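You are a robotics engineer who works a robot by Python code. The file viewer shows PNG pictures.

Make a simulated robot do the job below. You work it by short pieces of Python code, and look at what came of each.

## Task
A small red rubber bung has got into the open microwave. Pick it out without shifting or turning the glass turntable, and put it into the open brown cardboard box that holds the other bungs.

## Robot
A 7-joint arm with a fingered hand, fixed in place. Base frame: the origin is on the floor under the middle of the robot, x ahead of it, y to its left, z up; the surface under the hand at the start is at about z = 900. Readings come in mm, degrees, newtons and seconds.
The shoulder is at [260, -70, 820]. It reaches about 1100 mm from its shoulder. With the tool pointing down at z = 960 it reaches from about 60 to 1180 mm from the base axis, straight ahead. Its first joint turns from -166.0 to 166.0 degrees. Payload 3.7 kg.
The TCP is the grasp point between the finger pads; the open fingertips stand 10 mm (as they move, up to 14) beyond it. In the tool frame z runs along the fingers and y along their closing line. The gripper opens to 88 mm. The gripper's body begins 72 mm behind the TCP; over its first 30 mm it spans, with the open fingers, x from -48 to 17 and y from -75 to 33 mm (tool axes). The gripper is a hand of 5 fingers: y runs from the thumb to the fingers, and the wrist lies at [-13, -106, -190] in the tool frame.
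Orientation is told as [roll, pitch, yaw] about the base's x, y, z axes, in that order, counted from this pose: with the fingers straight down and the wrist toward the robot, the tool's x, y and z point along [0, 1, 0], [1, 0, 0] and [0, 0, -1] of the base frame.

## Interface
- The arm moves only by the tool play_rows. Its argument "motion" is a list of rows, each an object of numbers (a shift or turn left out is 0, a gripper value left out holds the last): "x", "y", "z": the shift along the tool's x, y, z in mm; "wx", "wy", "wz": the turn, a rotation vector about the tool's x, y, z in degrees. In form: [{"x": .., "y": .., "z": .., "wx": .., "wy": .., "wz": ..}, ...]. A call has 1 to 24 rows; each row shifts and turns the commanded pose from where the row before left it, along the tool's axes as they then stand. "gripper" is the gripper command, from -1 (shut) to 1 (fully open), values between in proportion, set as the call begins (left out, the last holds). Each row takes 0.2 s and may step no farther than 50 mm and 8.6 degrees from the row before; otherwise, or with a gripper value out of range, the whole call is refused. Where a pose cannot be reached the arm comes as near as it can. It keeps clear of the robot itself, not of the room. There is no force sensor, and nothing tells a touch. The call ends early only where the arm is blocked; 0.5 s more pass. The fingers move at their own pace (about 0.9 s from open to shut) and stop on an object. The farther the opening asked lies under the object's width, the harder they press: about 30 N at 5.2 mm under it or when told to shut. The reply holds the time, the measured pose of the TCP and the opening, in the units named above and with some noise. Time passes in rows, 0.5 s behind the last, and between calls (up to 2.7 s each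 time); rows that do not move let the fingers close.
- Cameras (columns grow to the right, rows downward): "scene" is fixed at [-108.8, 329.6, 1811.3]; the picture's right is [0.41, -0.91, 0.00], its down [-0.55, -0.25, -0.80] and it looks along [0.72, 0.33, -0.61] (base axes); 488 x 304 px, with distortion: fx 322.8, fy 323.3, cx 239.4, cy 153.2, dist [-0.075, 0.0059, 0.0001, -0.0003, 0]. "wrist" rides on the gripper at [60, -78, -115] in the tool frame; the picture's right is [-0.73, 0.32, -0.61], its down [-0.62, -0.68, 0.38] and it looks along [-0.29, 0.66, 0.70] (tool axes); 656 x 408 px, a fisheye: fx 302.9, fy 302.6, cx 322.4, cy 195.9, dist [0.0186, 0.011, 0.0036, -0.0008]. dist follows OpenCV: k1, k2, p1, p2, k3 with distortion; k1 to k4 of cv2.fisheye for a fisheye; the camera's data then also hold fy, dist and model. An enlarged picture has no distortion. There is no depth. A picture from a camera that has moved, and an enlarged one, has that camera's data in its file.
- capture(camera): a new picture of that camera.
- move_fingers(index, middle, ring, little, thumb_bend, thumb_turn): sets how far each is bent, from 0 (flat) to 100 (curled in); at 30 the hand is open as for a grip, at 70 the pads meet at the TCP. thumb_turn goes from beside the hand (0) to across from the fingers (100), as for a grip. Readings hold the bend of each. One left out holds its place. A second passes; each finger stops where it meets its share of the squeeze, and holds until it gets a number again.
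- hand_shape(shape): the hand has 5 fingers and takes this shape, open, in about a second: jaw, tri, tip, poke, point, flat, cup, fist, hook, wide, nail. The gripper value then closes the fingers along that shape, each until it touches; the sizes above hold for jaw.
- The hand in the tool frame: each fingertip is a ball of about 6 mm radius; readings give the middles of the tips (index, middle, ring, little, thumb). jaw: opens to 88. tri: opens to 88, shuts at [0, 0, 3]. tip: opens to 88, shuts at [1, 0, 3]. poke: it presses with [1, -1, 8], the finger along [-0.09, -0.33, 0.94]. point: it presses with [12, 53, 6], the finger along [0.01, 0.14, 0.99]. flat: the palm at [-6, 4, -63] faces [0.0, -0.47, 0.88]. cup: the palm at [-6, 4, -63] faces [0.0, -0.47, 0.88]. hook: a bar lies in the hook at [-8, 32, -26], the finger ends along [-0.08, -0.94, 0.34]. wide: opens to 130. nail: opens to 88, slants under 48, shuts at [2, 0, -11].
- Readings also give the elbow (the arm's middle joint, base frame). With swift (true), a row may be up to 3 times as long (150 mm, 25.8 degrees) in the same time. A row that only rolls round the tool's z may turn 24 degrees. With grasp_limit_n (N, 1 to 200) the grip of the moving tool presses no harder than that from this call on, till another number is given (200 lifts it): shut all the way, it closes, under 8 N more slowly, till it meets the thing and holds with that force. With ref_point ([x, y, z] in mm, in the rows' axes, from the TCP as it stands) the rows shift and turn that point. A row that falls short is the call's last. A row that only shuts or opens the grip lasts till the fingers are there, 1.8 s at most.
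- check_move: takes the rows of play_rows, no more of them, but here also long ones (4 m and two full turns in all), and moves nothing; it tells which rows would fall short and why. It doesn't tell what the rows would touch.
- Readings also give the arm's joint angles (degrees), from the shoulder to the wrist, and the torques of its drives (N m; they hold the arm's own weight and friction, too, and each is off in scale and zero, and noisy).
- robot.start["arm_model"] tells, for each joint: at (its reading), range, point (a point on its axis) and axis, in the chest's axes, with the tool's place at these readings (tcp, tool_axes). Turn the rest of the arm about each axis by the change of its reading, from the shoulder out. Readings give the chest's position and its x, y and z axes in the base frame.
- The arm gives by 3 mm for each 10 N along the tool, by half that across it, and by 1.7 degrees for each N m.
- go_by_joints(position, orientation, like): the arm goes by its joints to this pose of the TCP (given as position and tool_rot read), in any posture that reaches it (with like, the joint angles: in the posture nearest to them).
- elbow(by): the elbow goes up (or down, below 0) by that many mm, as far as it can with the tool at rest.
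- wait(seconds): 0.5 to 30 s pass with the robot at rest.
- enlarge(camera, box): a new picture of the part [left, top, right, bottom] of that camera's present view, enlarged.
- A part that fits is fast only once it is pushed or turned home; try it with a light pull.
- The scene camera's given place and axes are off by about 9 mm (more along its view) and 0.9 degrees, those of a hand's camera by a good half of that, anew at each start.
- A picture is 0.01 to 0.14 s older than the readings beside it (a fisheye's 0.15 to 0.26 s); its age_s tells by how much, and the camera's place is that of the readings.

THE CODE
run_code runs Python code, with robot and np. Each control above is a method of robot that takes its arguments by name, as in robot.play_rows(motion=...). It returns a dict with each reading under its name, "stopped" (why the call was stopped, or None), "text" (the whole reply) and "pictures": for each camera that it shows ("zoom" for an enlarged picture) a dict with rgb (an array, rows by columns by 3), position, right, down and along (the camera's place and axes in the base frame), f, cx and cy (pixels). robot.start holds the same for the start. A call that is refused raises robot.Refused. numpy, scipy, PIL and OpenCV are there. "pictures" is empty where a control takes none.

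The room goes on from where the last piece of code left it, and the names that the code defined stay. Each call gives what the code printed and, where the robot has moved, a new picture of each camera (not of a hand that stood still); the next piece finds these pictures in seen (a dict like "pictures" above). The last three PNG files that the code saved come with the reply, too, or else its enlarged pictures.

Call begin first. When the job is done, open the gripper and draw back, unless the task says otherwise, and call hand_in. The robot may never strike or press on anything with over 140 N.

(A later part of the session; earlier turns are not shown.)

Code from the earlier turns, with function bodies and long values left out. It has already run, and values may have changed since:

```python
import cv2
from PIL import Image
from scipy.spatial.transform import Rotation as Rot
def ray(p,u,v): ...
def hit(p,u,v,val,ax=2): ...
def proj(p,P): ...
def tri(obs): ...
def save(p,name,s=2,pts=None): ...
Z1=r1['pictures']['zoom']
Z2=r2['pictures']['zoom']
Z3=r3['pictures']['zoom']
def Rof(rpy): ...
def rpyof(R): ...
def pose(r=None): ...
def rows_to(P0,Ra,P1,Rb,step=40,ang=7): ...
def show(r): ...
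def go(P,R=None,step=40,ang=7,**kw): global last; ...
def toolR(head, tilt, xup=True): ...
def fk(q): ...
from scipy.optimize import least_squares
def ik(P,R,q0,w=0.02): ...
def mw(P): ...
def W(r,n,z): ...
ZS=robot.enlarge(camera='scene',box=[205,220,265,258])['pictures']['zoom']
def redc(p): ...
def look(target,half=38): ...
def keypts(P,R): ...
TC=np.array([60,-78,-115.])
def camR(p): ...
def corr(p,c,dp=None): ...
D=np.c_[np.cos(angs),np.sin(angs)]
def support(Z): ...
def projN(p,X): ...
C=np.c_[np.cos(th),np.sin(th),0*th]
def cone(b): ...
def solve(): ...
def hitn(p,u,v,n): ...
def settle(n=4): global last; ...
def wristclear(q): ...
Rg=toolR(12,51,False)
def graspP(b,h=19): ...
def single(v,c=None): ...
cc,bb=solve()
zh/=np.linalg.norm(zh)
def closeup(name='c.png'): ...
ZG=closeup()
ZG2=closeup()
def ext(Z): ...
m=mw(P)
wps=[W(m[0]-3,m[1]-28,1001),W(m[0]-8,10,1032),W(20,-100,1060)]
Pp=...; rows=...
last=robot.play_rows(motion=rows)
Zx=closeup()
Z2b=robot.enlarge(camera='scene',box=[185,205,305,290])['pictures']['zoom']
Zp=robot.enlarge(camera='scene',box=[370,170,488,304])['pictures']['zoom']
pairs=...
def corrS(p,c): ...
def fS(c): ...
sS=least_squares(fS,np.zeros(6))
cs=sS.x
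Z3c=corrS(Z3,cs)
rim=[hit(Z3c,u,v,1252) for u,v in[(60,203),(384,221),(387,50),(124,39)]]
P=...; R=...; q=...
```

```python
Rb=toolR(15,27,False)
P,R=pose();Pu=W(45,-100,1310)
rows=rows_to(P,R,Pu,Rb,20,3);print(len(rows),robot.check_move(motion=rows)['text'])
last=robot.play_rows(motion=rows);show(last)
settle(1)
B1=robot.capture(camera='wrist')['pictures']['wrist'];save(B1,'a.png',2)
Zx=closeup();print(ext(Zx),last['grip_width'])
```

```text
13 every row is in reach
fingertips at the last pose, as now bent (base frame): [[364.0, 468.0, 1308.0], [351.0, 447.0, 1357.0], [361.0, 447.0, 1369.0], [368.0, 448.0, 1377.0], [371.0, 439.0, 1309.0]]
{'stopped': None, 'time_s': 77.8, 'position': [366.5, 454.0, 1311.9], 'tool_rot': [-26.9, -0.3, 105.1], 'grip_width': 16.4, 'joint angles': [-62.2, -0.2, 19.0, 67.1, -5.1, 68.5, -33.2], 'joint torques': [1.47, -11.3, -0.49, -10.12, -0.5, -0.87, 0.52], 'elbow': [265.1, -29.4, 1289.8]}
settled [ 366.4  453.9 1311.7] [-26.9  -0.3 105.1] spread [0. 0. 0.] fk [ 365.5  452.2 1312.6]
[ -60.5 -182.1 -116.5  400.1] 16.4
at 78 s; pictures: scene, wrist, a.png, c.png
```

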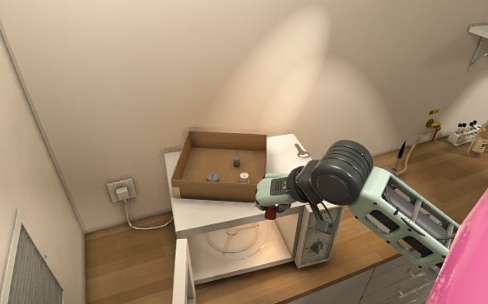

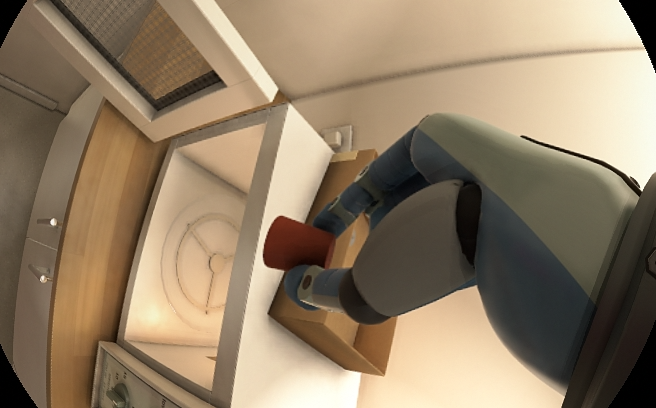

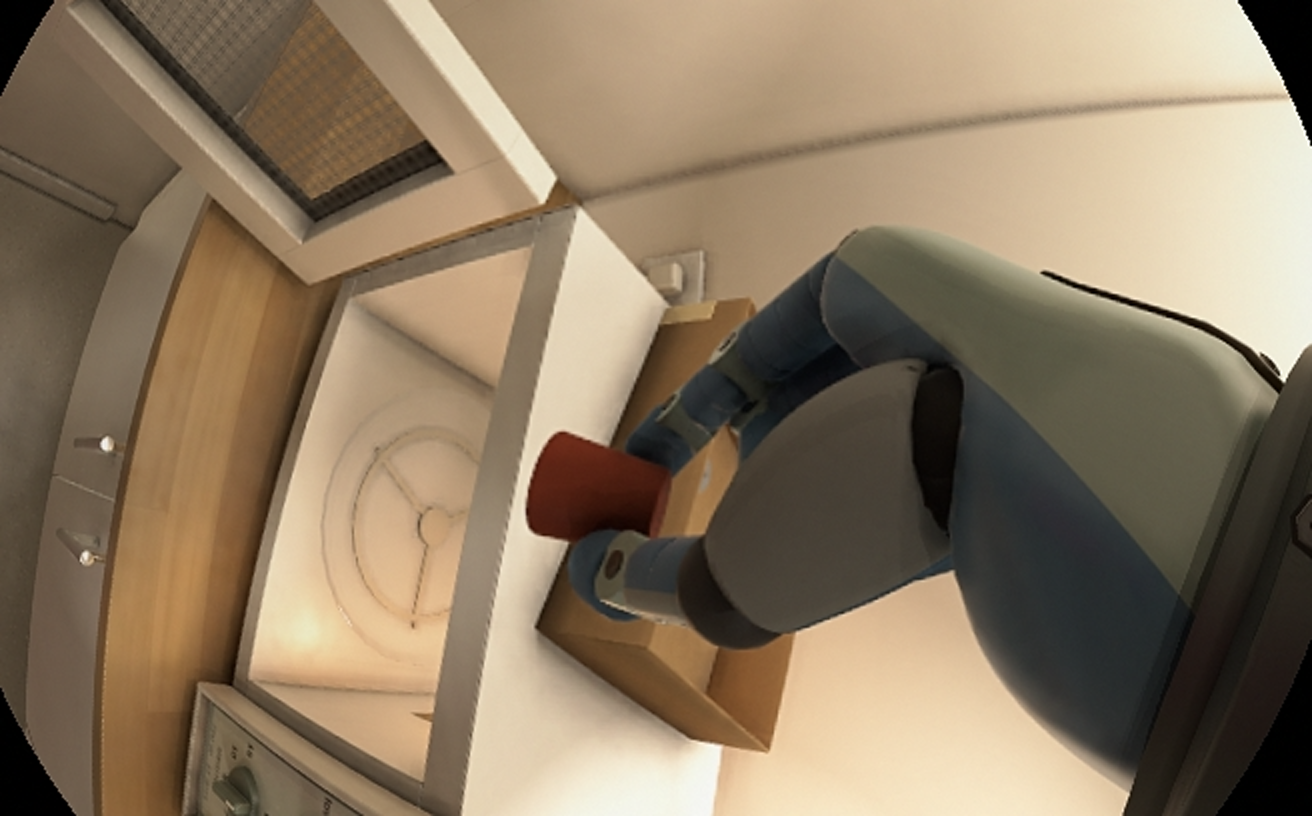

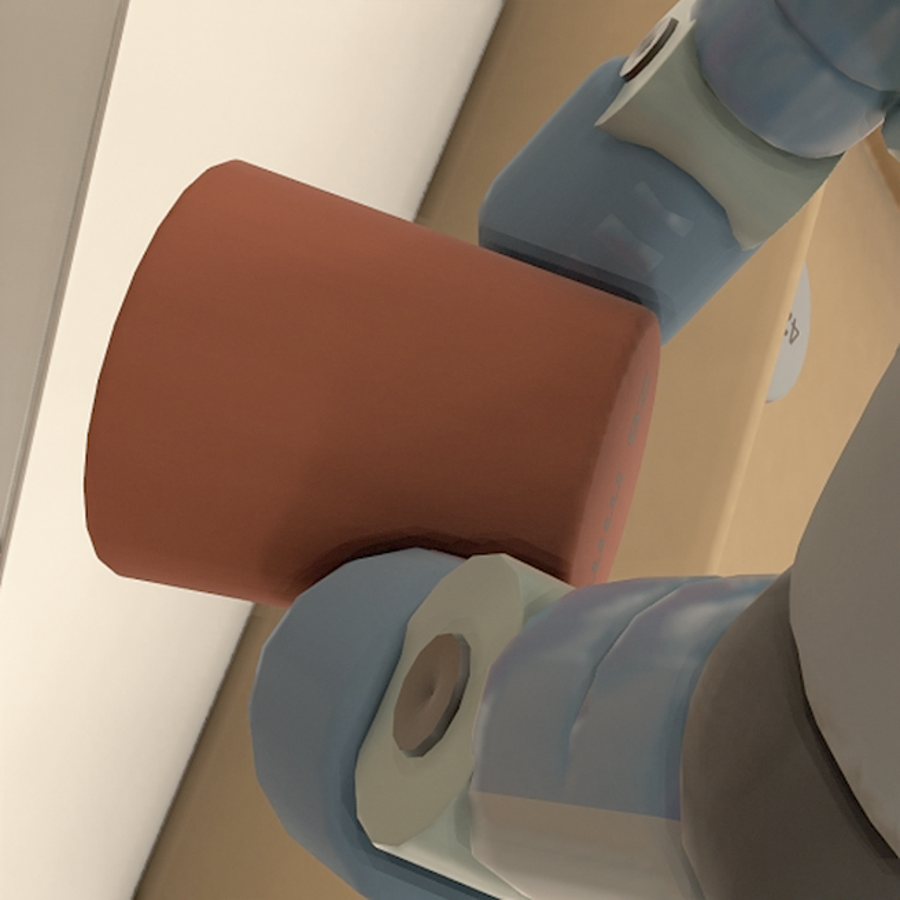

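```python
B1c=corr(B1,cc)
for n,(a,b) in dict(FRb=((537,628),(380,284)),FRt=((645,646),(384,221)),BRt=((769,751),(387,50)),FLt=((751,298),(60,203)),FLb=((661,323),(67,265))).items():
    X,e=tri([(B1c,a[0]/2-.25,a[1]/2-.25),(Z3c,*b)]);print(n,X,e)
X,e=tri([(B1c,579/2,205/2),(corrS(Z1,cs),119,190)]);print('mw top FL',X,mw(X),e)
SH=np.array([260.1,-70.6,820.4])
def reach(P,R): return np.linalg.norm(np.array(P)+R@[-13,-106,-190]-SH)
print('max',np.linalg.norm(fk([0,0,0,10.9,0,0,0])[2][5]-SH))
for head in(10,20,30):
  for t in(27,32):
    R=toolR(head,t,False)
    print(head,t,[round(reach(P,R)) for P in[(490,545,1300),(515,590,1285),(535,625,1255),(548,650,1235),(548,650,1208)]],np.array([548,650,1208])+R@TC)
```

```text
FRb [ 497.9  508.4 1182.3] [0.5, 0.5]
FRt [ 502.6  511.7 1244.5] [1.3, 1.3]
BRt [ 726.3  590.3 1247.5] [1.6, 1.6]
FLt [ 412.4  744.5 1249.8] [1.3, 1.3]
FLb [ 425.7  757.2 1167.4] [2.7, 2.7]
mw top FL [ 315.   676.3 1180.4] [-160.3    2.8 1180.4] [1.5, 1.5]
max 883.8598928307894
10 27 [841, 863, 869, 875, 857] [ 457.5  554.8 1283.2]
10 32 [831, 852, 858, 865, 847] [ 451.4  553.8 1273.7]
20 27 [841, 863, 869, 876, 858] [ 475.4  540.6 1283.2]
20 32 [829, 851, 857, 863, 845] [ 469.6  538.5 1273.7]
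30 27 [844, 867, 873, 880, 862] [ 495.5  529.6 1283.2]
30 32 [831, 853, 859, 866, 848] [ 490.2  526.5 1273.7]
at 78 s; pictures: none, as the robot has not moved
```

```python
Rb=toolR(16,30,False)
P,R=pose();Pu=np.array([495,548,1305.])
rows=rows_to(P,R,Pu,Rb,16,3);print(len(rows),robot.check_move(motion=rows)['text'])
last=robot.play_rows(motion=rows);show(last)
settle(1)
B2=robot.capture(camera='wrist')['pictures']['wrist'];save(B2,'a.png',2)
Z3b=robot.enlarge(camera='scene',box=[165,110,345,240])['pictures']['zoom'];save(Z3b,'b.png',2)
Zx=closeup('x.png');print(ext(Zx),last['grip_width']);import os;os.remove('x.png')
```

```text
10 every row is in reach
fingertips at the last pose, as now bent (base frame): [[492.0, 562.0, 1301.0], [478.0, 540.0, 1350.0], [487.0, 541.0, 1362.0], [494.0, 542.0, 1370.0], [500.0, 533.0, 1302.0]]
{'stopped': None, 'time_s': 81.4, 'position': [495.0, 545.9, 1304.0], 'tool_rot': [-30.1, 0.2, 106.0], 'grip_width': 14.4, 'joint angles': [-61.1, 16.4, 14.1, 47.7, -4.7, 70.1, -43.7], 'joint torques': [1.39, -19.76, 0.14, -9.5, -0.38, -0.88, 0.49], 'elbow': [334.6, 85.4, 1255.9]}
settled [ 494.9  545.8 1303.9] [-30.1   0.2 106. ] spread [0. 0. 0.] fk [ 493.5  544.2 1305.6]
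[ -56.5 -179.1 -119.5  395.3] 14.4
at 82 s; pictures: scene, wrist, a.png, b.png
```

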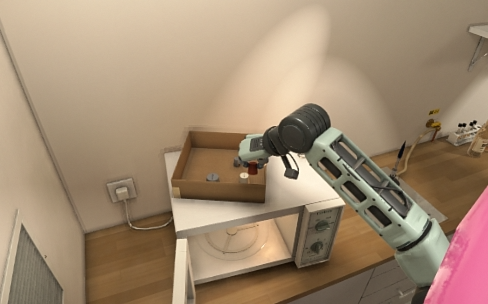

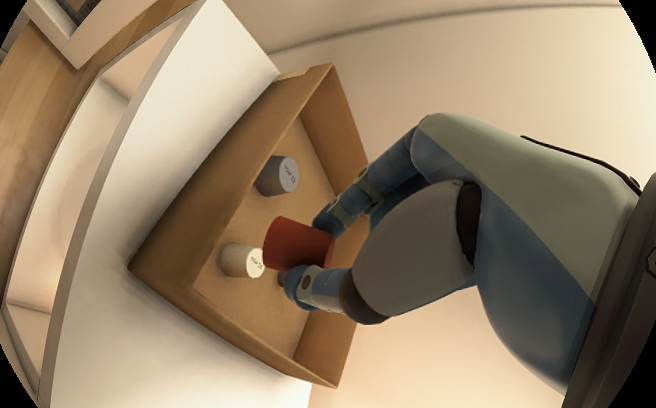

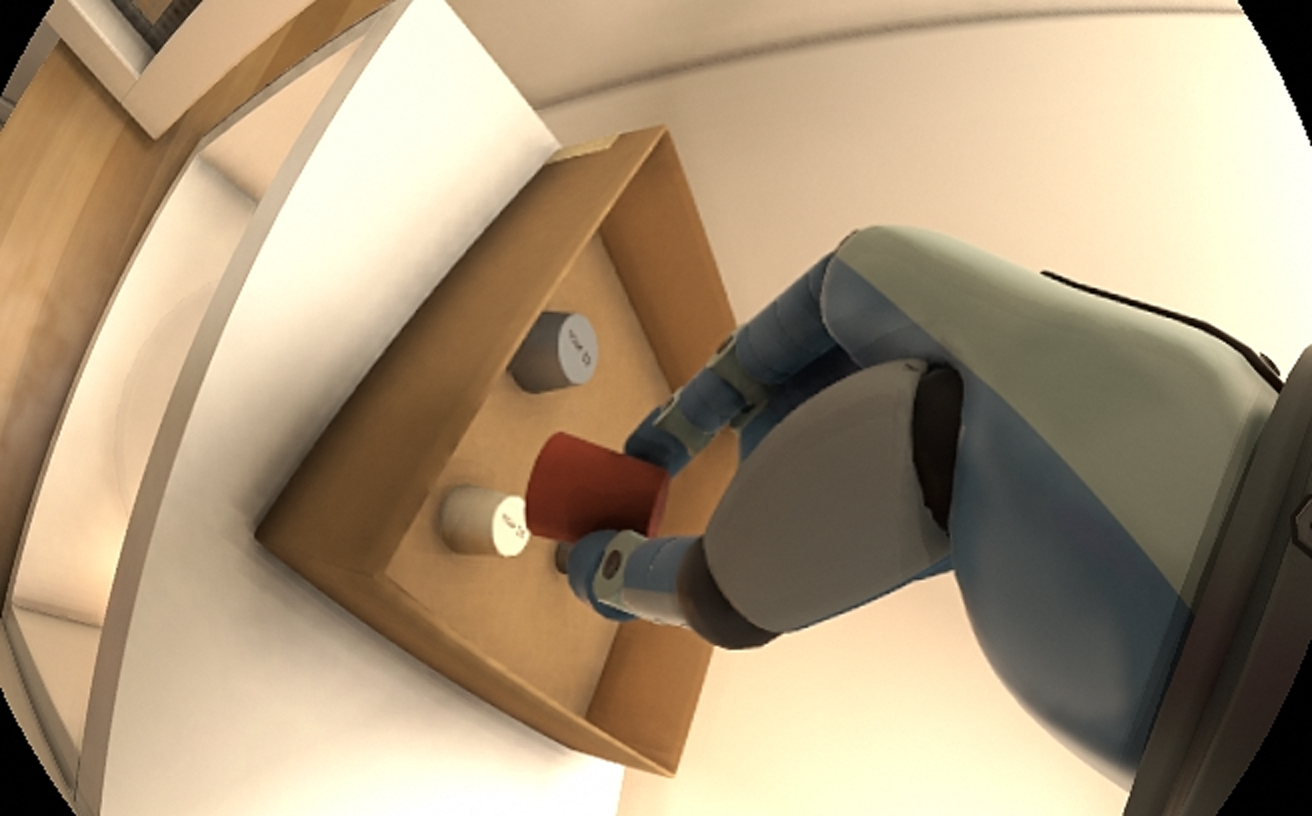

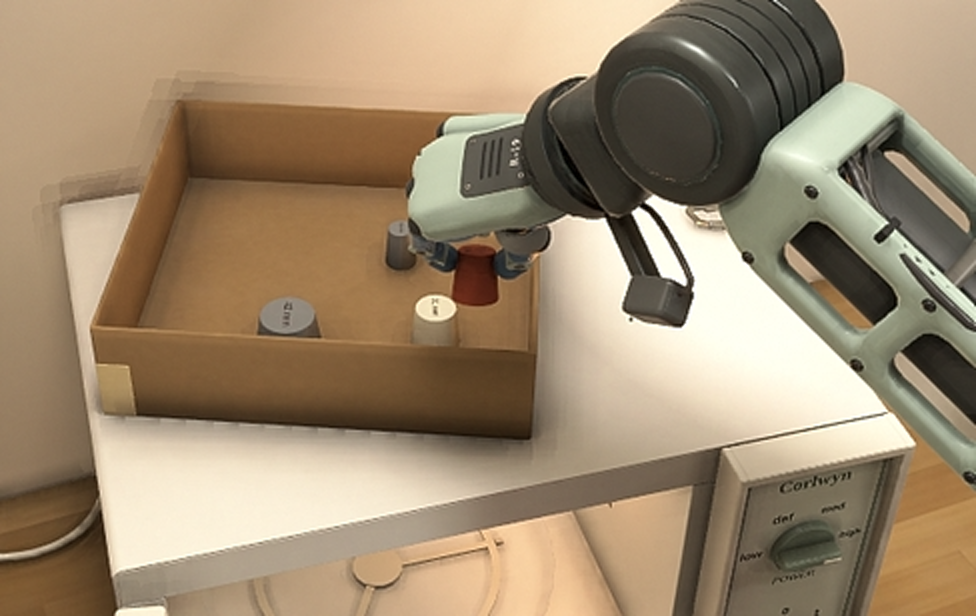

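```python
B2c=corr(B2,cc)
for n,(a,b) in dict(gray=((577,349),(203,193)),white=((511,525),(310,188)),FRt=((378,573),(384,221)),BRt=((674,775),(387,50)),BRin=((587,718),(381,106))).items():
    X,e=tri([(B2c,a[0]/2-.25,a[1]/2-.25),(Z3c,*b)]);print(n,X,e)
print('small',hit(Z3c,285,153,1184),hit(B2c,556/2,556/2,1184))
Rb2=toolR(16,28,False)
P,R=pose();wps=[np.array([520,600,1280.]),np.array([540,640,1250.]),np.array([551,653,1228.])]
rows=[];Pp,Rp=P,R
for w in wps:
    print(round(reach(w,Rb2)),w+Rb2@TC)
    rows+=rows_to(Pp,Rp,w,Rb2,12,2);Pp,Rp=w,Rb2
t=robot.check_move(motion=rows)['text'];print(len(rows),t)
if t.startswith('every row'):
    last=robot.play_rows(motion=rows);show(last)
    settle(1)
    B3=robot.capture(camera='wrist')['pictures']['wrist'];save(B3,'a.png',2)
    Z3b=robot.enlarge(camera='scene',box=[165,110,325,220])['pictures']['zoom'];save(Z3b,'b.png',2)
```

```text
gray [ 507.7  672.2 1209.3] [0.8, 0.8]
white [ 554.5  594.6 1206.1] [1.5, 1.5]
FRt [ 496.9  508.  1249.7] [1.9, 1.9]
BRt [ 734.6  592.6 1241.8] [2.0, 2.0]
BRin [ 680.6  581.4 1210.5] [4.4, 4.4]
small [ 615.3  645.6 1184. ] [ 608.8  634.  1184. ]
864 [ 438.7  495.5 1353.4]
874 [ 458.7  535.5 1323.4]
871 [ 469.7  548.5 1301.4]
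14 every row is in reach
fingertips at the last pose, as now bent (base frame): [[549.0, 668.0, 1224.0], [535.0, 647.0, 1275.0], [545.0, 648.0, 1286.0], [552.0, 649.0, 1294.0], [556.0, 640.0, 1225.0]]
{'stopped': None, 'time_s': 85.2, 'position': [550.3, 654.1, 1227.5], 'tool_rot': [-28.0, -0.3, 106.0], 'grip_width': 15.4, 'joint angles': [-63.2, 33.9, 14.0, 30.7, -6.3, 70.5, -44.2], 'joint torques': [1.61, -28.0, 0.25, -9.0, -0.27, -0.88, 0.44], 'elbow': [384.2, 196.8, 1184.2]}
settled [ 550.2  654.1 1227.6] [-28.   -0.3 106. ] spread [0. 0. 0.] fk [ 549.8  653.3 1230.1]
at 86 s; pictures: scene, wrist, a.png, b.png
```

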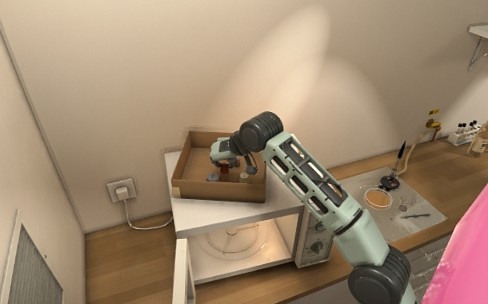

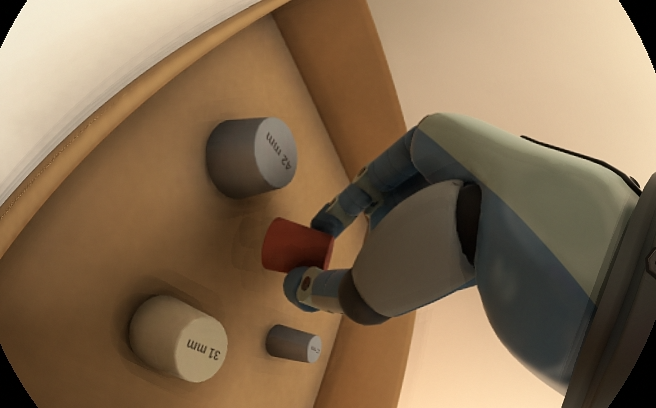

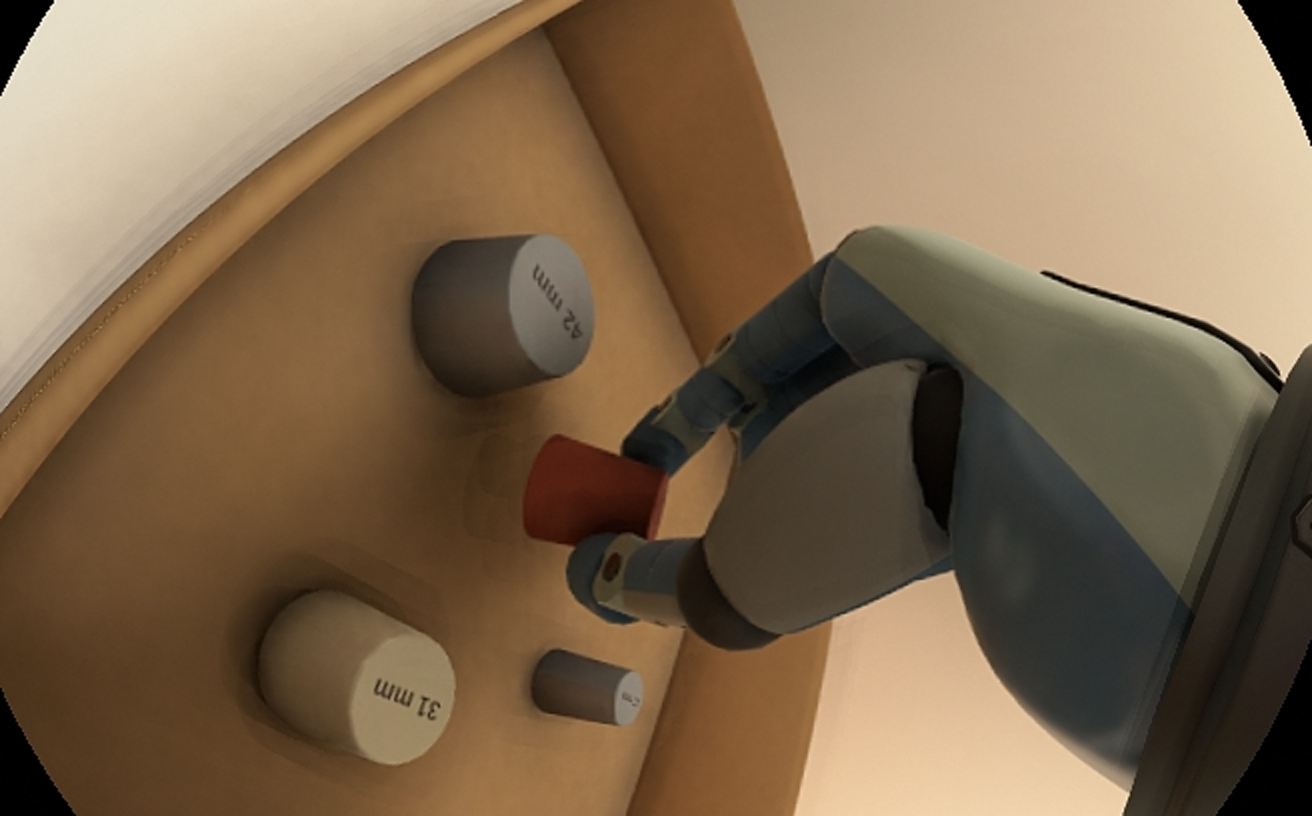

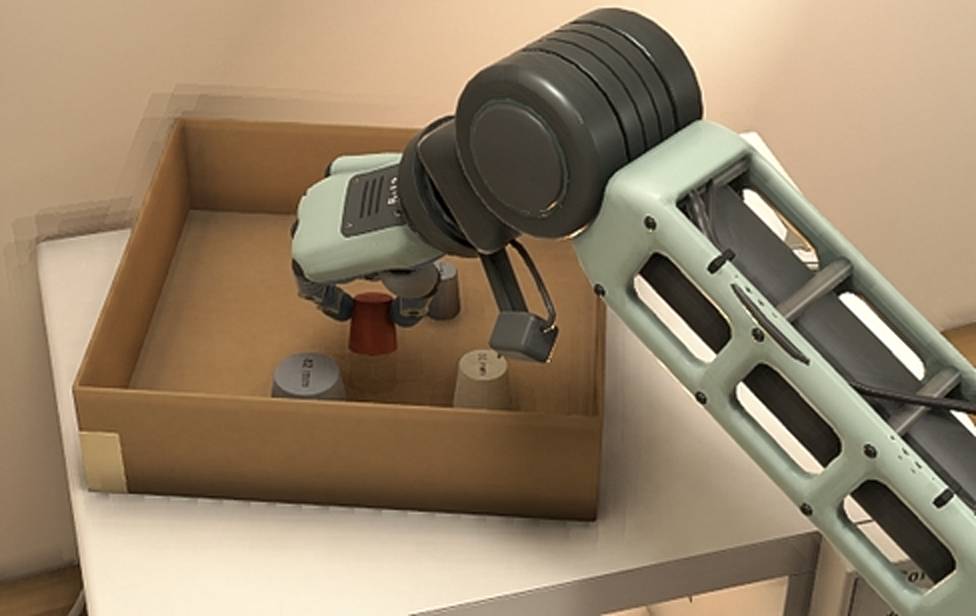

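```python
B3c=corr(B3,cc)
tops={}
for n,(a,b) in dict(gray=((577,349),(552,305)),white=((511,525),(404,697))).items():
    X,e=tri([(B2c,a[0]/2-.25,a[1]/2-.25),(B3c,b[0]/2-.25,b[1]/2-.25)]);print(n,X,e);tops[n]=X
tops['small']=tri([(B3c,628/2,697/2),(Z3c,285,130)])[0];print(tops['small'])
# floor from the base arcs
arcs=dict(gray=(21,[(412,300),(420,265),(445,245),(420,350),(440,385),(465,398)]),white=(15.5,[(259,665),(268,625),(300,595),(325,590),(268,700),(290,725)]),small=(8.5,[(531,690),(538,662),(553,649),(538,708)]))
for n,(r,pts) in arcs.items():
    f=lambda z:[np.linalg.norm((hit(B3c,u/2-.25,v/2-.25,z[0])-tops[n])[:2])-r for u,v in pts]
    s=least_squares(f,[1184.]);print(n,s.x,s.fun)
P,R=pose()
ctool=Rg.T@(C*12.9+[0,0,-19.5]+zh*1.5).T
low=(P[:,None]+R@ctool);print('lowest of bung',low[2].min(),low.mean(1))
save(B3c,'a.png',2,list(low.T[::6]))
```

```text
gray [ 503.3  662.7 1216. ] [0.5, 0.5]
white [ 547.5  587.3 1212.7] [0.1, 0.1]
[ 623.2  648.  1205.5]
gray [1192.8] [ 0.2  0.6 -0.8 -0.2  0.1 -0.7]
white [1185.9] [-0.1  0.3  0.1 -0.2 -0.3  0.2]
small [1174.3] [ 1.1 -0.8  0.6  3.7]
lowest of bung 1204.0244122387514 [ 544.3  652.5 1209. ]
at 86 s; pictures: a.png
```

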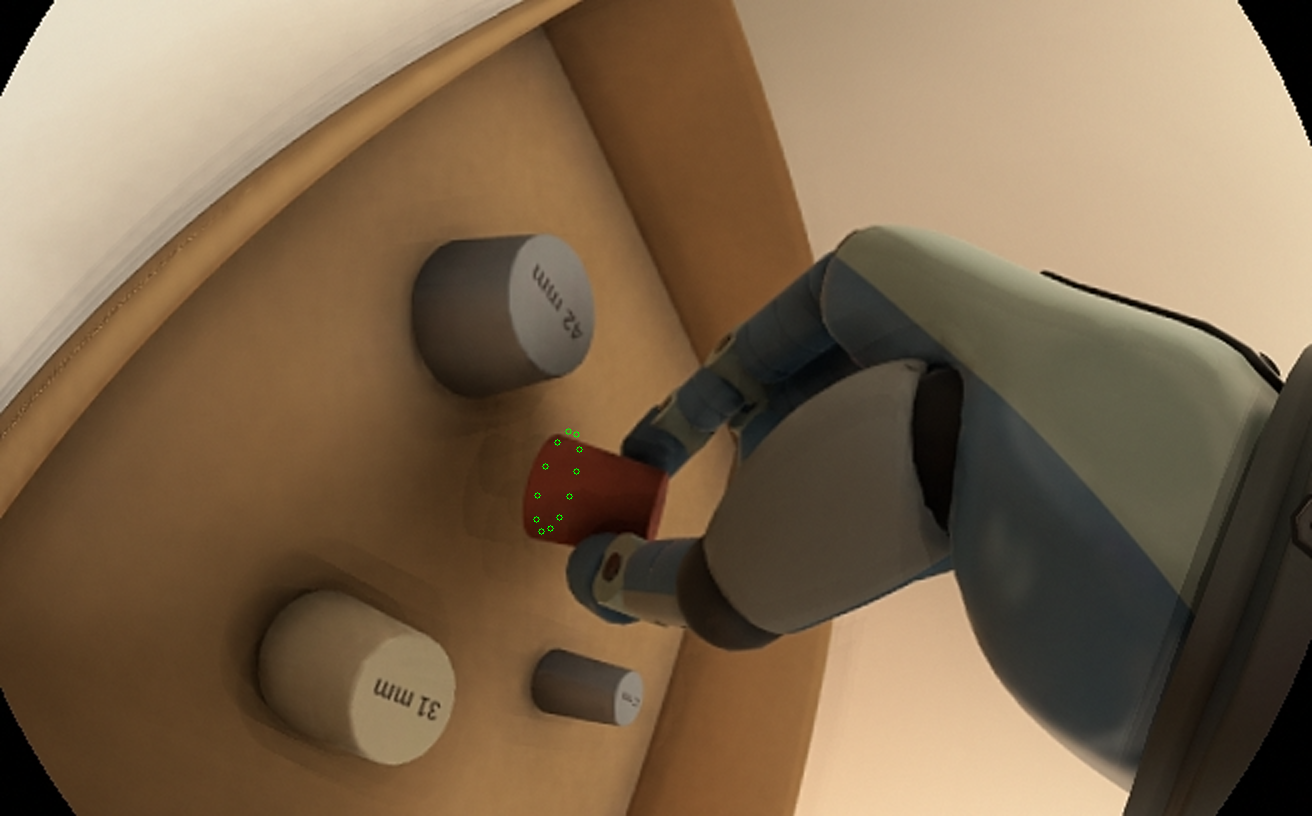

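```python
def cu():
    Z=robot.enlarge(camera='wrist',box=[235,185,365,315])['pictures']['zoom']
    im=Z['rgb'].astype(float)
    m=((im[...,0]>2.6*im[...,1])&(im[...,0]>30)).astype(np.uint8)
    n,lab,st,c=cv2.connectedComponentsWithStats(m);i=1+np.argmax(st[1:,4])
    return Z,st[i],c[i]
def gam(Z): return (255*(Z['rgb']/255.)**0.6).astype(np.uint8)
Za,st,c=cu();print(st,c)
go([560,656,1216],Rb2,step=5);settle(1)
Zb,st,c=cu();print(st,c,last['grip_width'])
Image.fromarray(np.hstack([gam(Za),gam(Zb)])).save('a.png')
B4=robot.capture(camera='wrist')['pictures']['wrist'];save(B4,'b.png',2)
```

```text
[  151   167   332   256 49888] [296.2 307.7]
{'stopped': None, 'time_s': 87.0, 'position': [560.8, 656.6, 1216.6], 'tool_rot': [-28.0, 0.3, 106.0], 'grip_width': 16.9, 'joint angles': [-62.3, 34.0, 14.2, 32.4, -6.1, 69.3, -45.0], 'joint torques': [1.55, -28.08, 0.3, -9.73, -0.34, -0.79, 0.48], 'elbow': [391.8, 197.0, 1183.0]}
settled [ 560.8  656.4 1216.8] [-28.    0.3 106. ] spread [0. 0. 0.] fk [ 559.2  654.6 1218.8]
[  151   163   335   256 50899] [298.2 302.4] 16.4
at 88 s; pictures: scene, wrist, a.png, b.png
```

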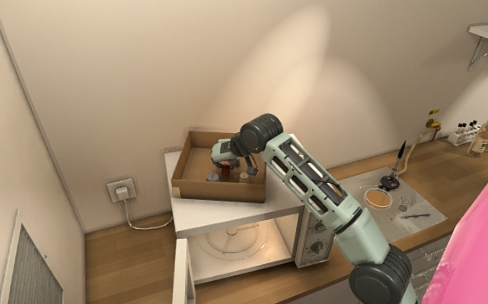

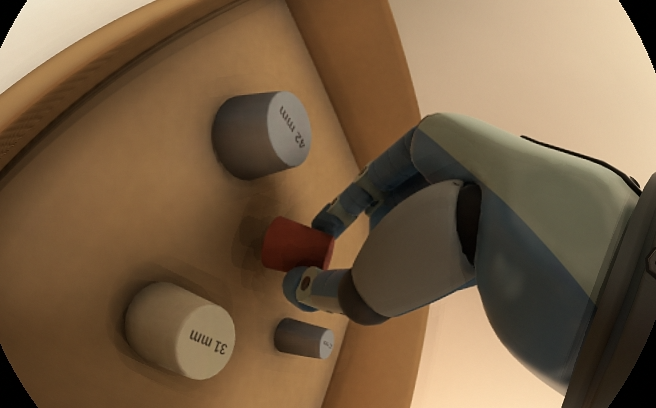

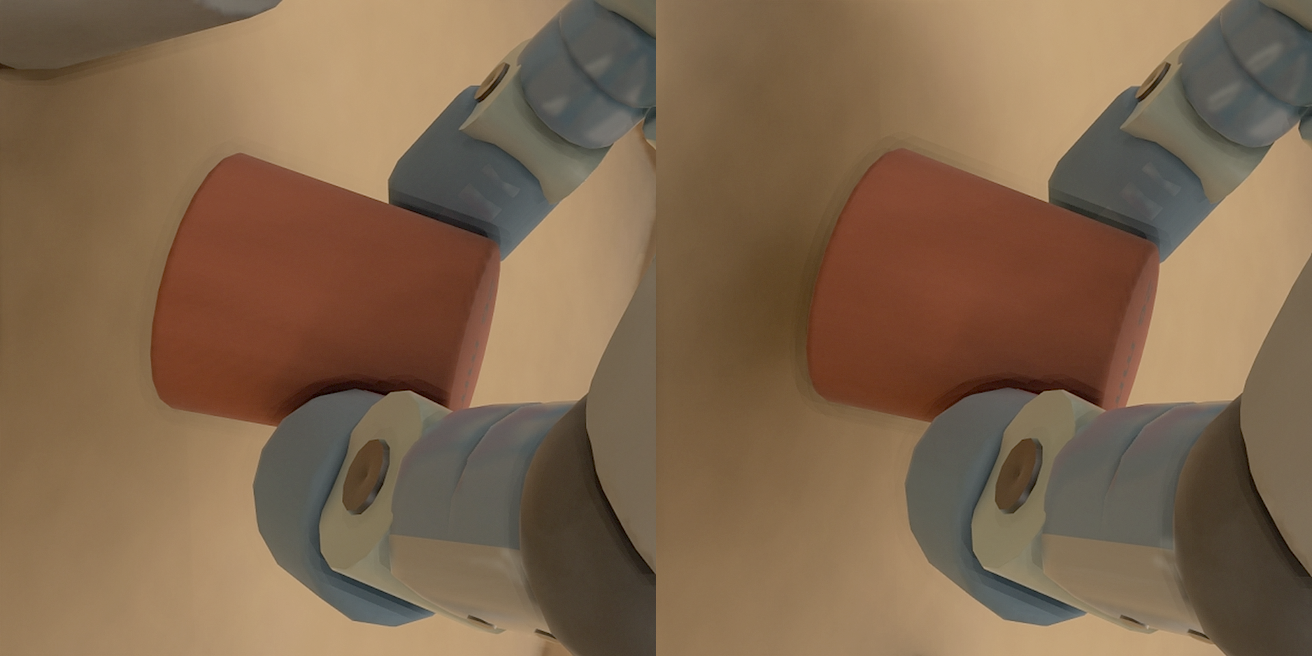

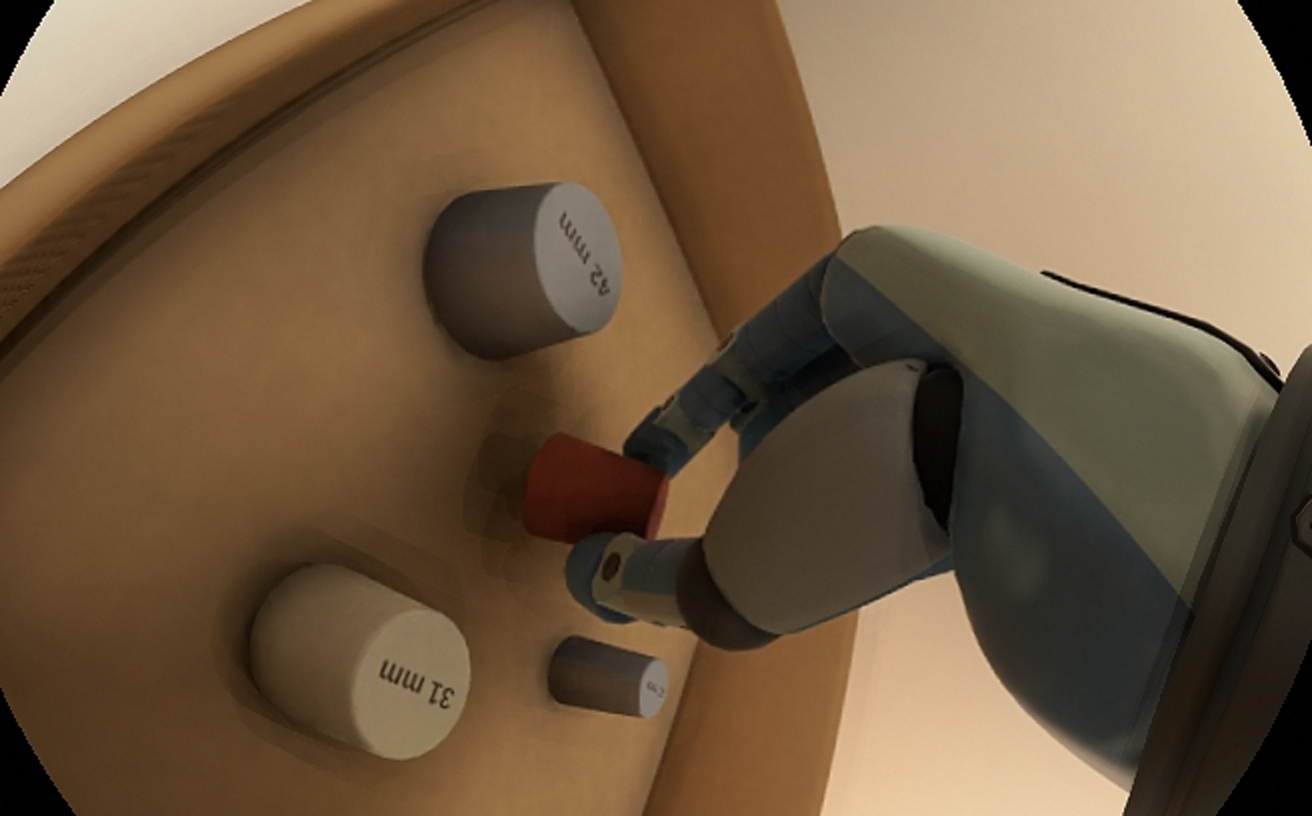

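```python
ims=[gam(Zb)];st0,c0=st.copy(),c.copy()
for i in range(4):
    P,R=pose();d=R.T@[0,0,-2.5]
    last=robot.play_rows(motion=[dict(x=d[0],y=d[1],z=d[2]),{},{}])
    Zc,st,c=cu();print(last['position'],last['grip_width'],last['joint torques'],st,c);ims.append(gam(Zc))
    if abs(st[0]-st0[0])>7 or np.linalg.norm(c-c0)>10: break
Image.fromarray(np.hstack([ims[0],ims[-1]])).save('a.png')
Z3b=robot.enlarge(camera='scene',box=[195,135,285,200])['pictures']['zoom'];save(Z3b,'b.png',2)
```

```text
[560.3, 656.9, 1212.8] 16.4 [1.75, -27.82, 0.17, -9.6, -0.31, -0.79, 0.49] [  151   162   338   257 51613] [300.2 303.6]
[560.6, 656.0, 1211.3] 16.4 [1.64, -26.75, 0.63, -10.04, -0.25, -0.71, 0.44] [  151   188   333   230 39375] [292.1 312.7]
at 89 s; pictures: scene, wrist, a.png, b.png
```

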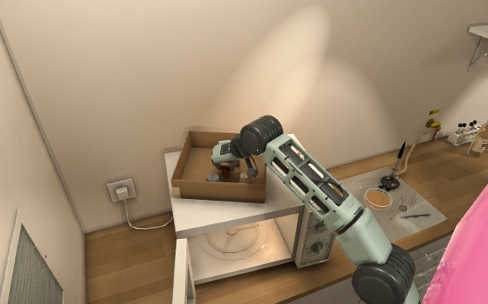

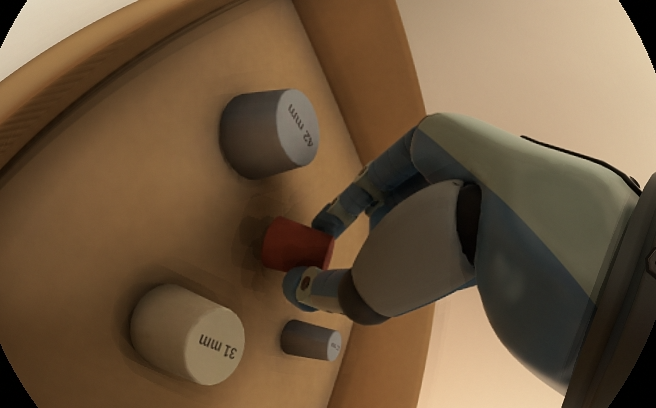

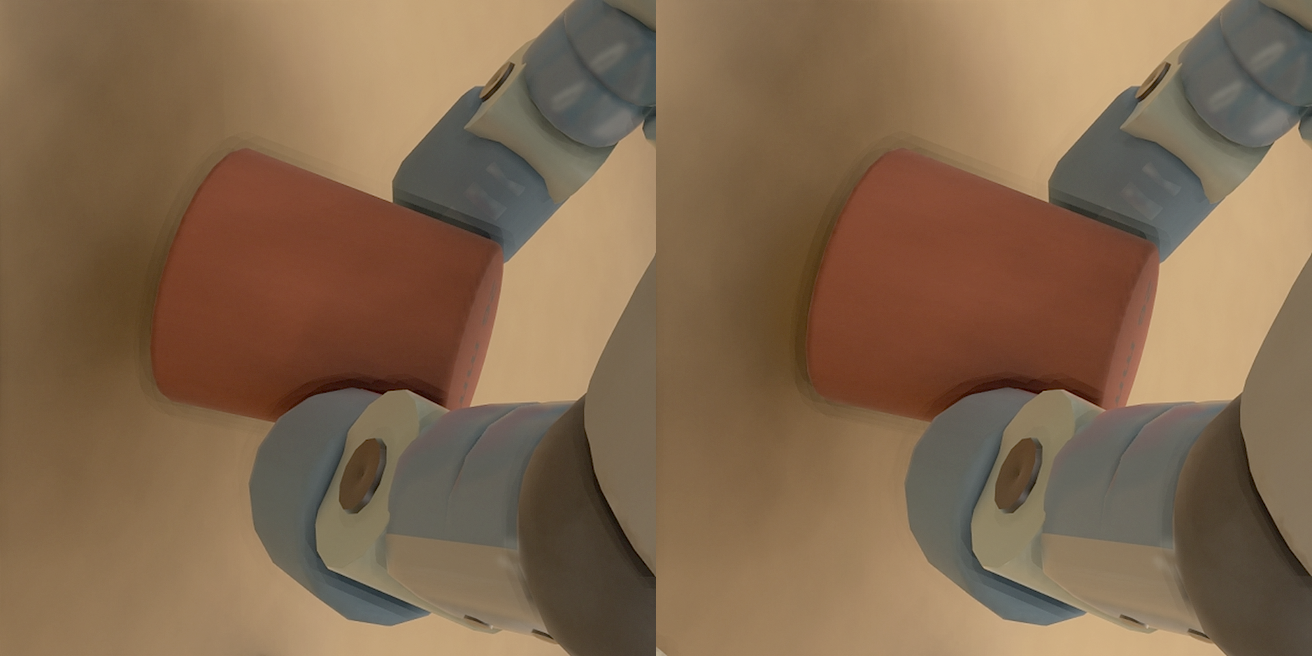

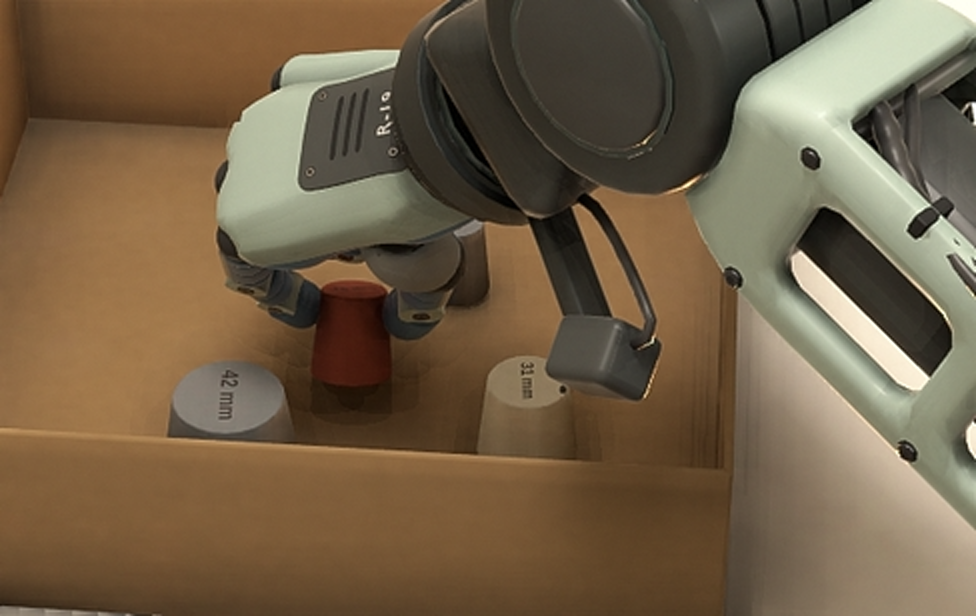

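```python
def mk(Z):
    im=cv2.GaussianBlur(Z['rgb'].astype(float),(0,0),1.5)
    m=((im[...,0]>2.15*im[...,1])&(im[...,0]>20)).astype(np.uint8)
    n,lab,st,c=cv2.connectedComponentsWithStats(m);i=1+np.argmax(st[1:,4]);ys,xs=np.nonzero(lab==i)
    return (np.c_[xs,ys]@D.T).max(0)[[10,12,14,18,23]]
m0=mk(Zc);print(mk(Zb),m0)
for i in range(3):
    P,R=pose();d=R.T@[0,0,-2.0]
    last=robot.play_rows(motion=[dict(x=d[0],y=d[1],z=d[2]),{},{}])
    Zd,st,c=cu();m1=mk(Zd);print(last['position'],last['grip_width'],last['joint torques'],m1-m0)
    if np.abs(m1-m0).max()>6: break
Image.fromarray(np.hstack([gam(Zc),gam(Zd)])).save('a.png')
Z3b=robot.enlarge(camera='scene',box=[195,135,285,200])['pictures']['zoom'];save(Z3b,'b.png',2)
```

```text
[  56.3 -150.  -265.7 -151.   413.2] [  56.4 -149.  -265.4 -152.   412. ]
[560.1, 656.6, 1211.9] 16.5 [1.49, -25.77, 0.01, -9.19, -0.28, -0.63, 0.46] [-1.3 -2.  -1.6  0.   1.7]
[558.3, 655.3, 1208.8] 16.7 [2.2, -23.22, -0.24, -7.42, -0.45, -0.07, 0.49] [ -7.7 -11.   -7.9  -6.    9.2]
at 90 s; pictures: scene, wrist, a.png, b.png
```

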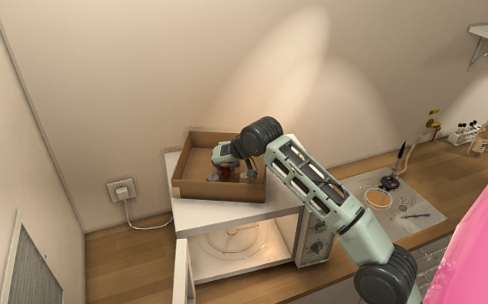

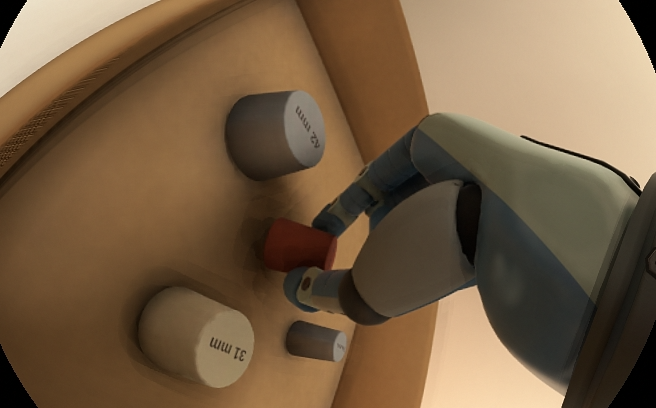

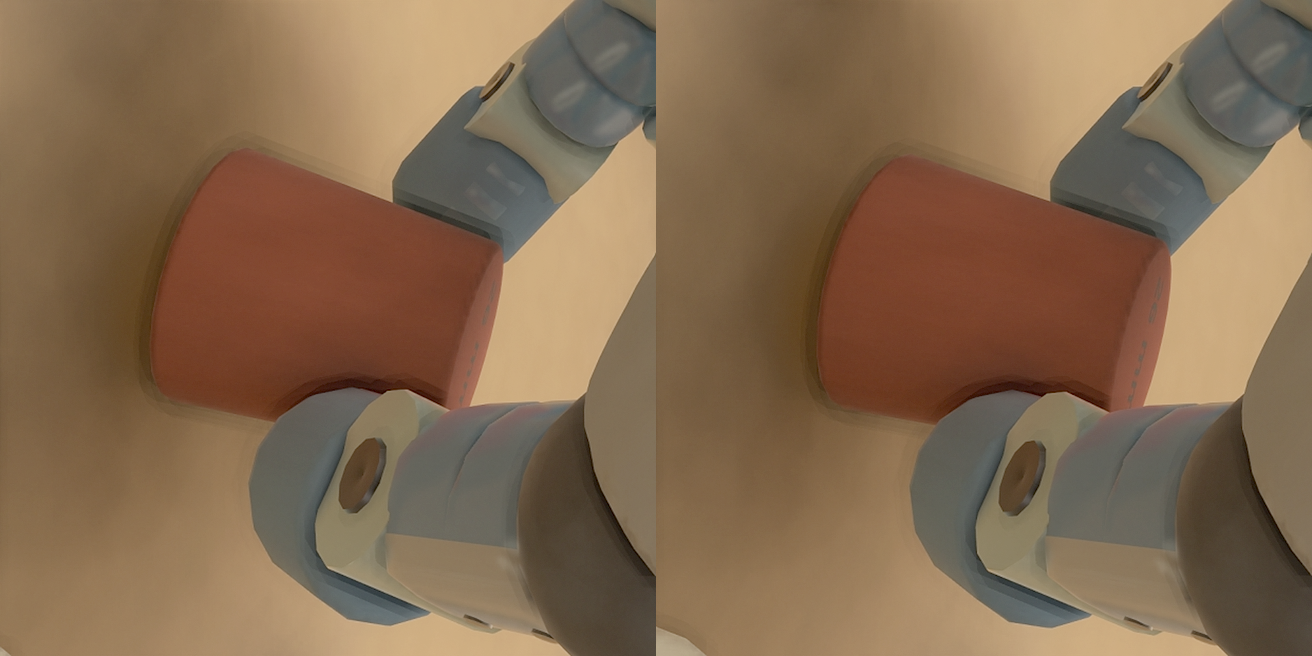

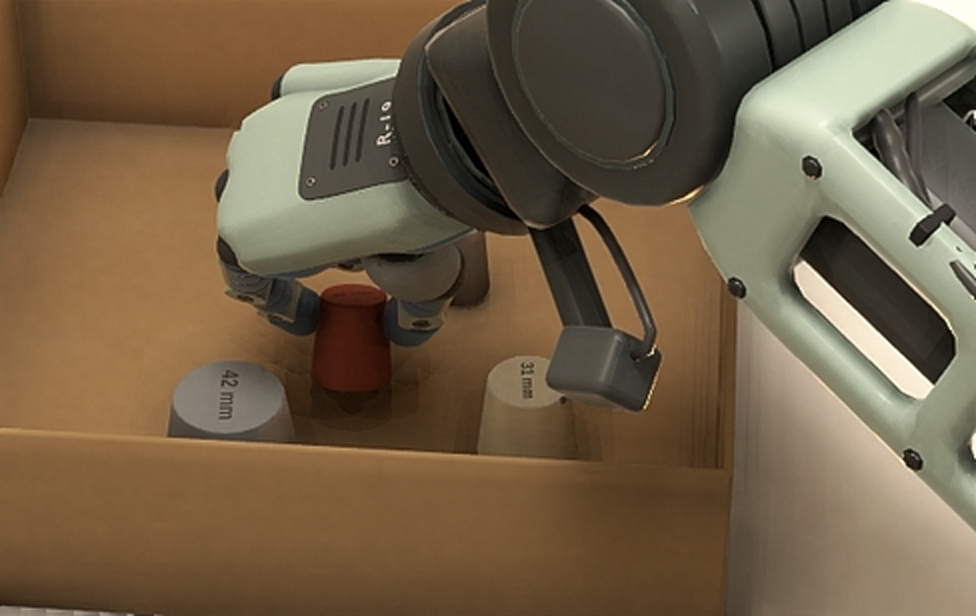

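```python
last=robot.play_rows(motion=[{}]*6,gripper=-0.15,grasp_limit_n=6);show(last)
last=robot.wait(seconds=1)
Ze,st,c=cu();Image.fromarray(gam(Ze)).save('a.png')
Z3b=robot.enlarge(camera='scene',box=[195,135,285,200])['pictures']['zoom'];save(Z3b,'b.png',2)
```

```text
{'stopped': None, 'time_s': 92.7, 'position': [560.3, 654.3, 1207.2], 'tool_rot': [-28.1, 0.3, 106.1], 'grip_width': 36.6, 'joint angles': [-61.7, 32.4, 14.3, 36.6, -5.8, 66.6, -44.8], 'joint torques': [1.63, -27.15, 0.3, -10.01, -0.3, -0.75, 0.46], 'elbow': [387.5, 186.0, 1195.2]}
at 94 s; pictures: scene, wrist, a.png, b.png
```

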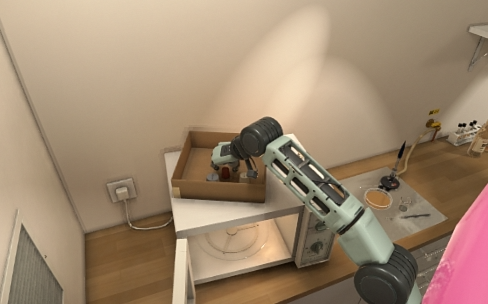

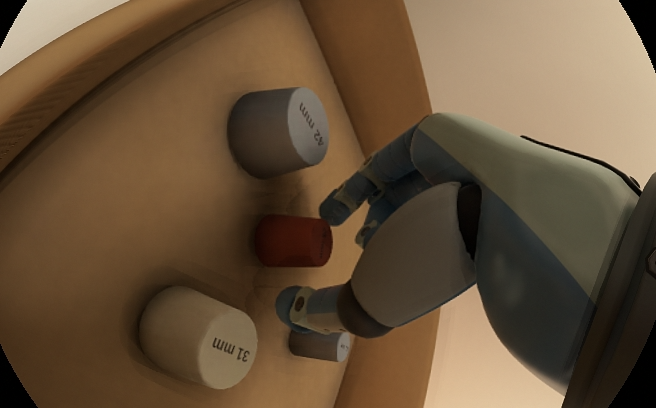

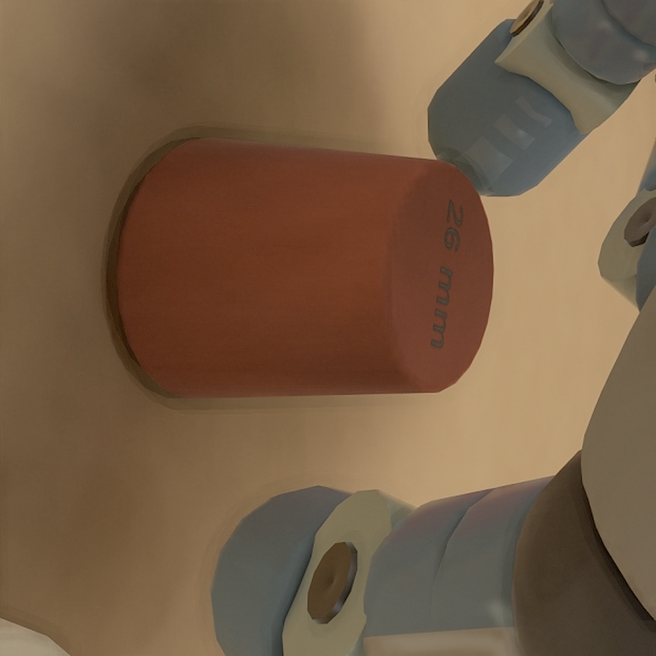

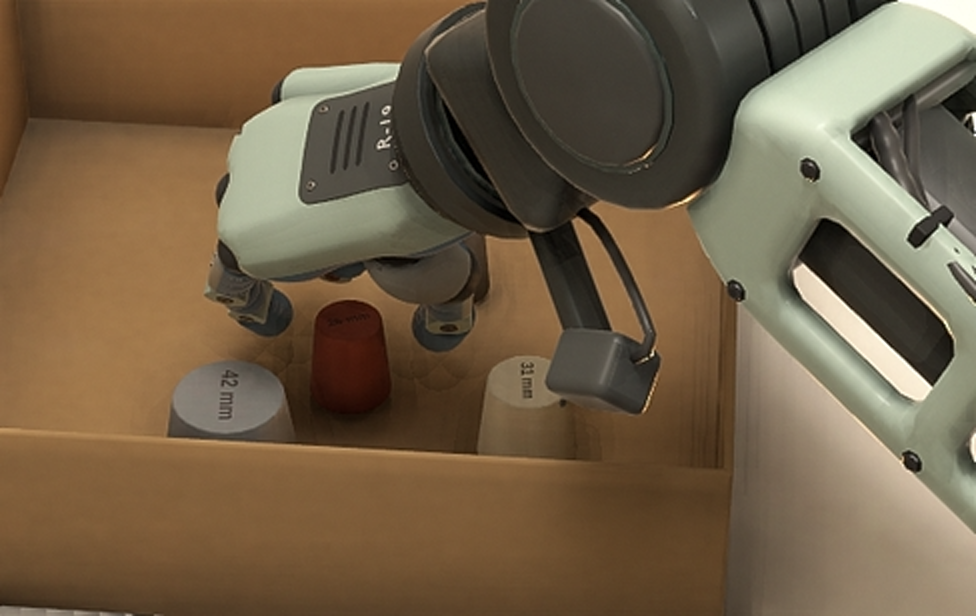

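```python
P,R=pose();rows=[];Pp,Rp=P,R
for w,st_ in [(np.array([559,653,1230.]),6),(np.array([542,638,1253.]),10),(np.array([520,598,1282.]),14),(np.array([490,545,1308.]),18)]:
    print(round(reach(w,Rb2)),end=' ');rows+=rows_to(Pp,Rp,w,Rb2,st_,2);Pp,Rp=w,Rb2
t=robot.check_move(motion=rows)['text'];print(len(rows),t)
assert t.startswith('every row')
last=robot.play_rows(motion=rows);show(last)
go(W(130,-190,1300),Rb2,step=25)
last=robot.play_rows(motion=[{}]*5,gripper=1,grasp_limit_n=200);show(last)
Z1f=robot.enlarge(camera='scene',box=[150,110,360,304])['pictures']['zoom']
Z3f=robot.enlarge(camera='scene',box=[165,120,285,210])['pictures']['zoom']
Z2f=robot.enlarge(camera='scene',box=[185,205,305,290])['pictures']['zoom']
Image.fromarray(np.vstack([np.hstack([Z1['rgb'],Z1f['rgb']]),np.hstack([Z3['rgb'],Z3f['rgb']]),np.hstack([Z2['rgb'],Z2f['rgb']])])).save('a.png')
```

```text
875 875 864 845 16 every row is in reach
fingertips at the last pose, as now bent (base frame): [[485.0, 571.0, 1305.0], [480.0, 541.0, 1347.0], [489.0, 540.0, 1360.0], [495.0, 541.0, 1369.0], [498.0, 523.0, 1305.0]]
{'stopped': None, 'time_s': 97.4, 'position': [490.1, 546.2, 1308.6], 'tool_rot': [-27.9, -0.4, 106.0], 'grip_width': 36.6, 'joint angles': [-60.6, 17.4, 15.4, 45.2, -4.1, 72.4, -42.5], 'joint torques': [1.55, -19.5, -0.11, -9.61, -0.38, -0.65, 0.51], 'elbow': [339.9, 91.1, 1252.0]}
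{'stopped': None, 'time_s': 100.5, 'position': [349.5, 331.8, 1300.7], 'tool_rot': [-27.9, 0.1, 106.0], 'grip_width': 36.6, 'joint angles': [-59.5, -16.2, 13.5, 83.3, 4.0, 67.4, -41.6], 'joint torques': [1.69, -3.01, -1.51, -9.52, -0.32, -0.81, 0.44], 'elbow': [204.9, -145.6, 1279.8]}
{'stopped': None, 'time_s': 106.5, 'position': [349.5, 331.8, 1300.8], 'tool_rot': [-27.9, 0.1, 106.0], 'grip_width': 77.4, 'joint angles': [-59.5, -16.2, 13.5, 83.3, 4.0, 67.4, -41.6], 'joint torques': [1.76, -2.9, -1.95, -9.98, -0.33, -0.75, 0.42], 'elbow': [204.9, -145.6, 1279.8]}
at 108 s; pictures: scene, wrist, a.png
```

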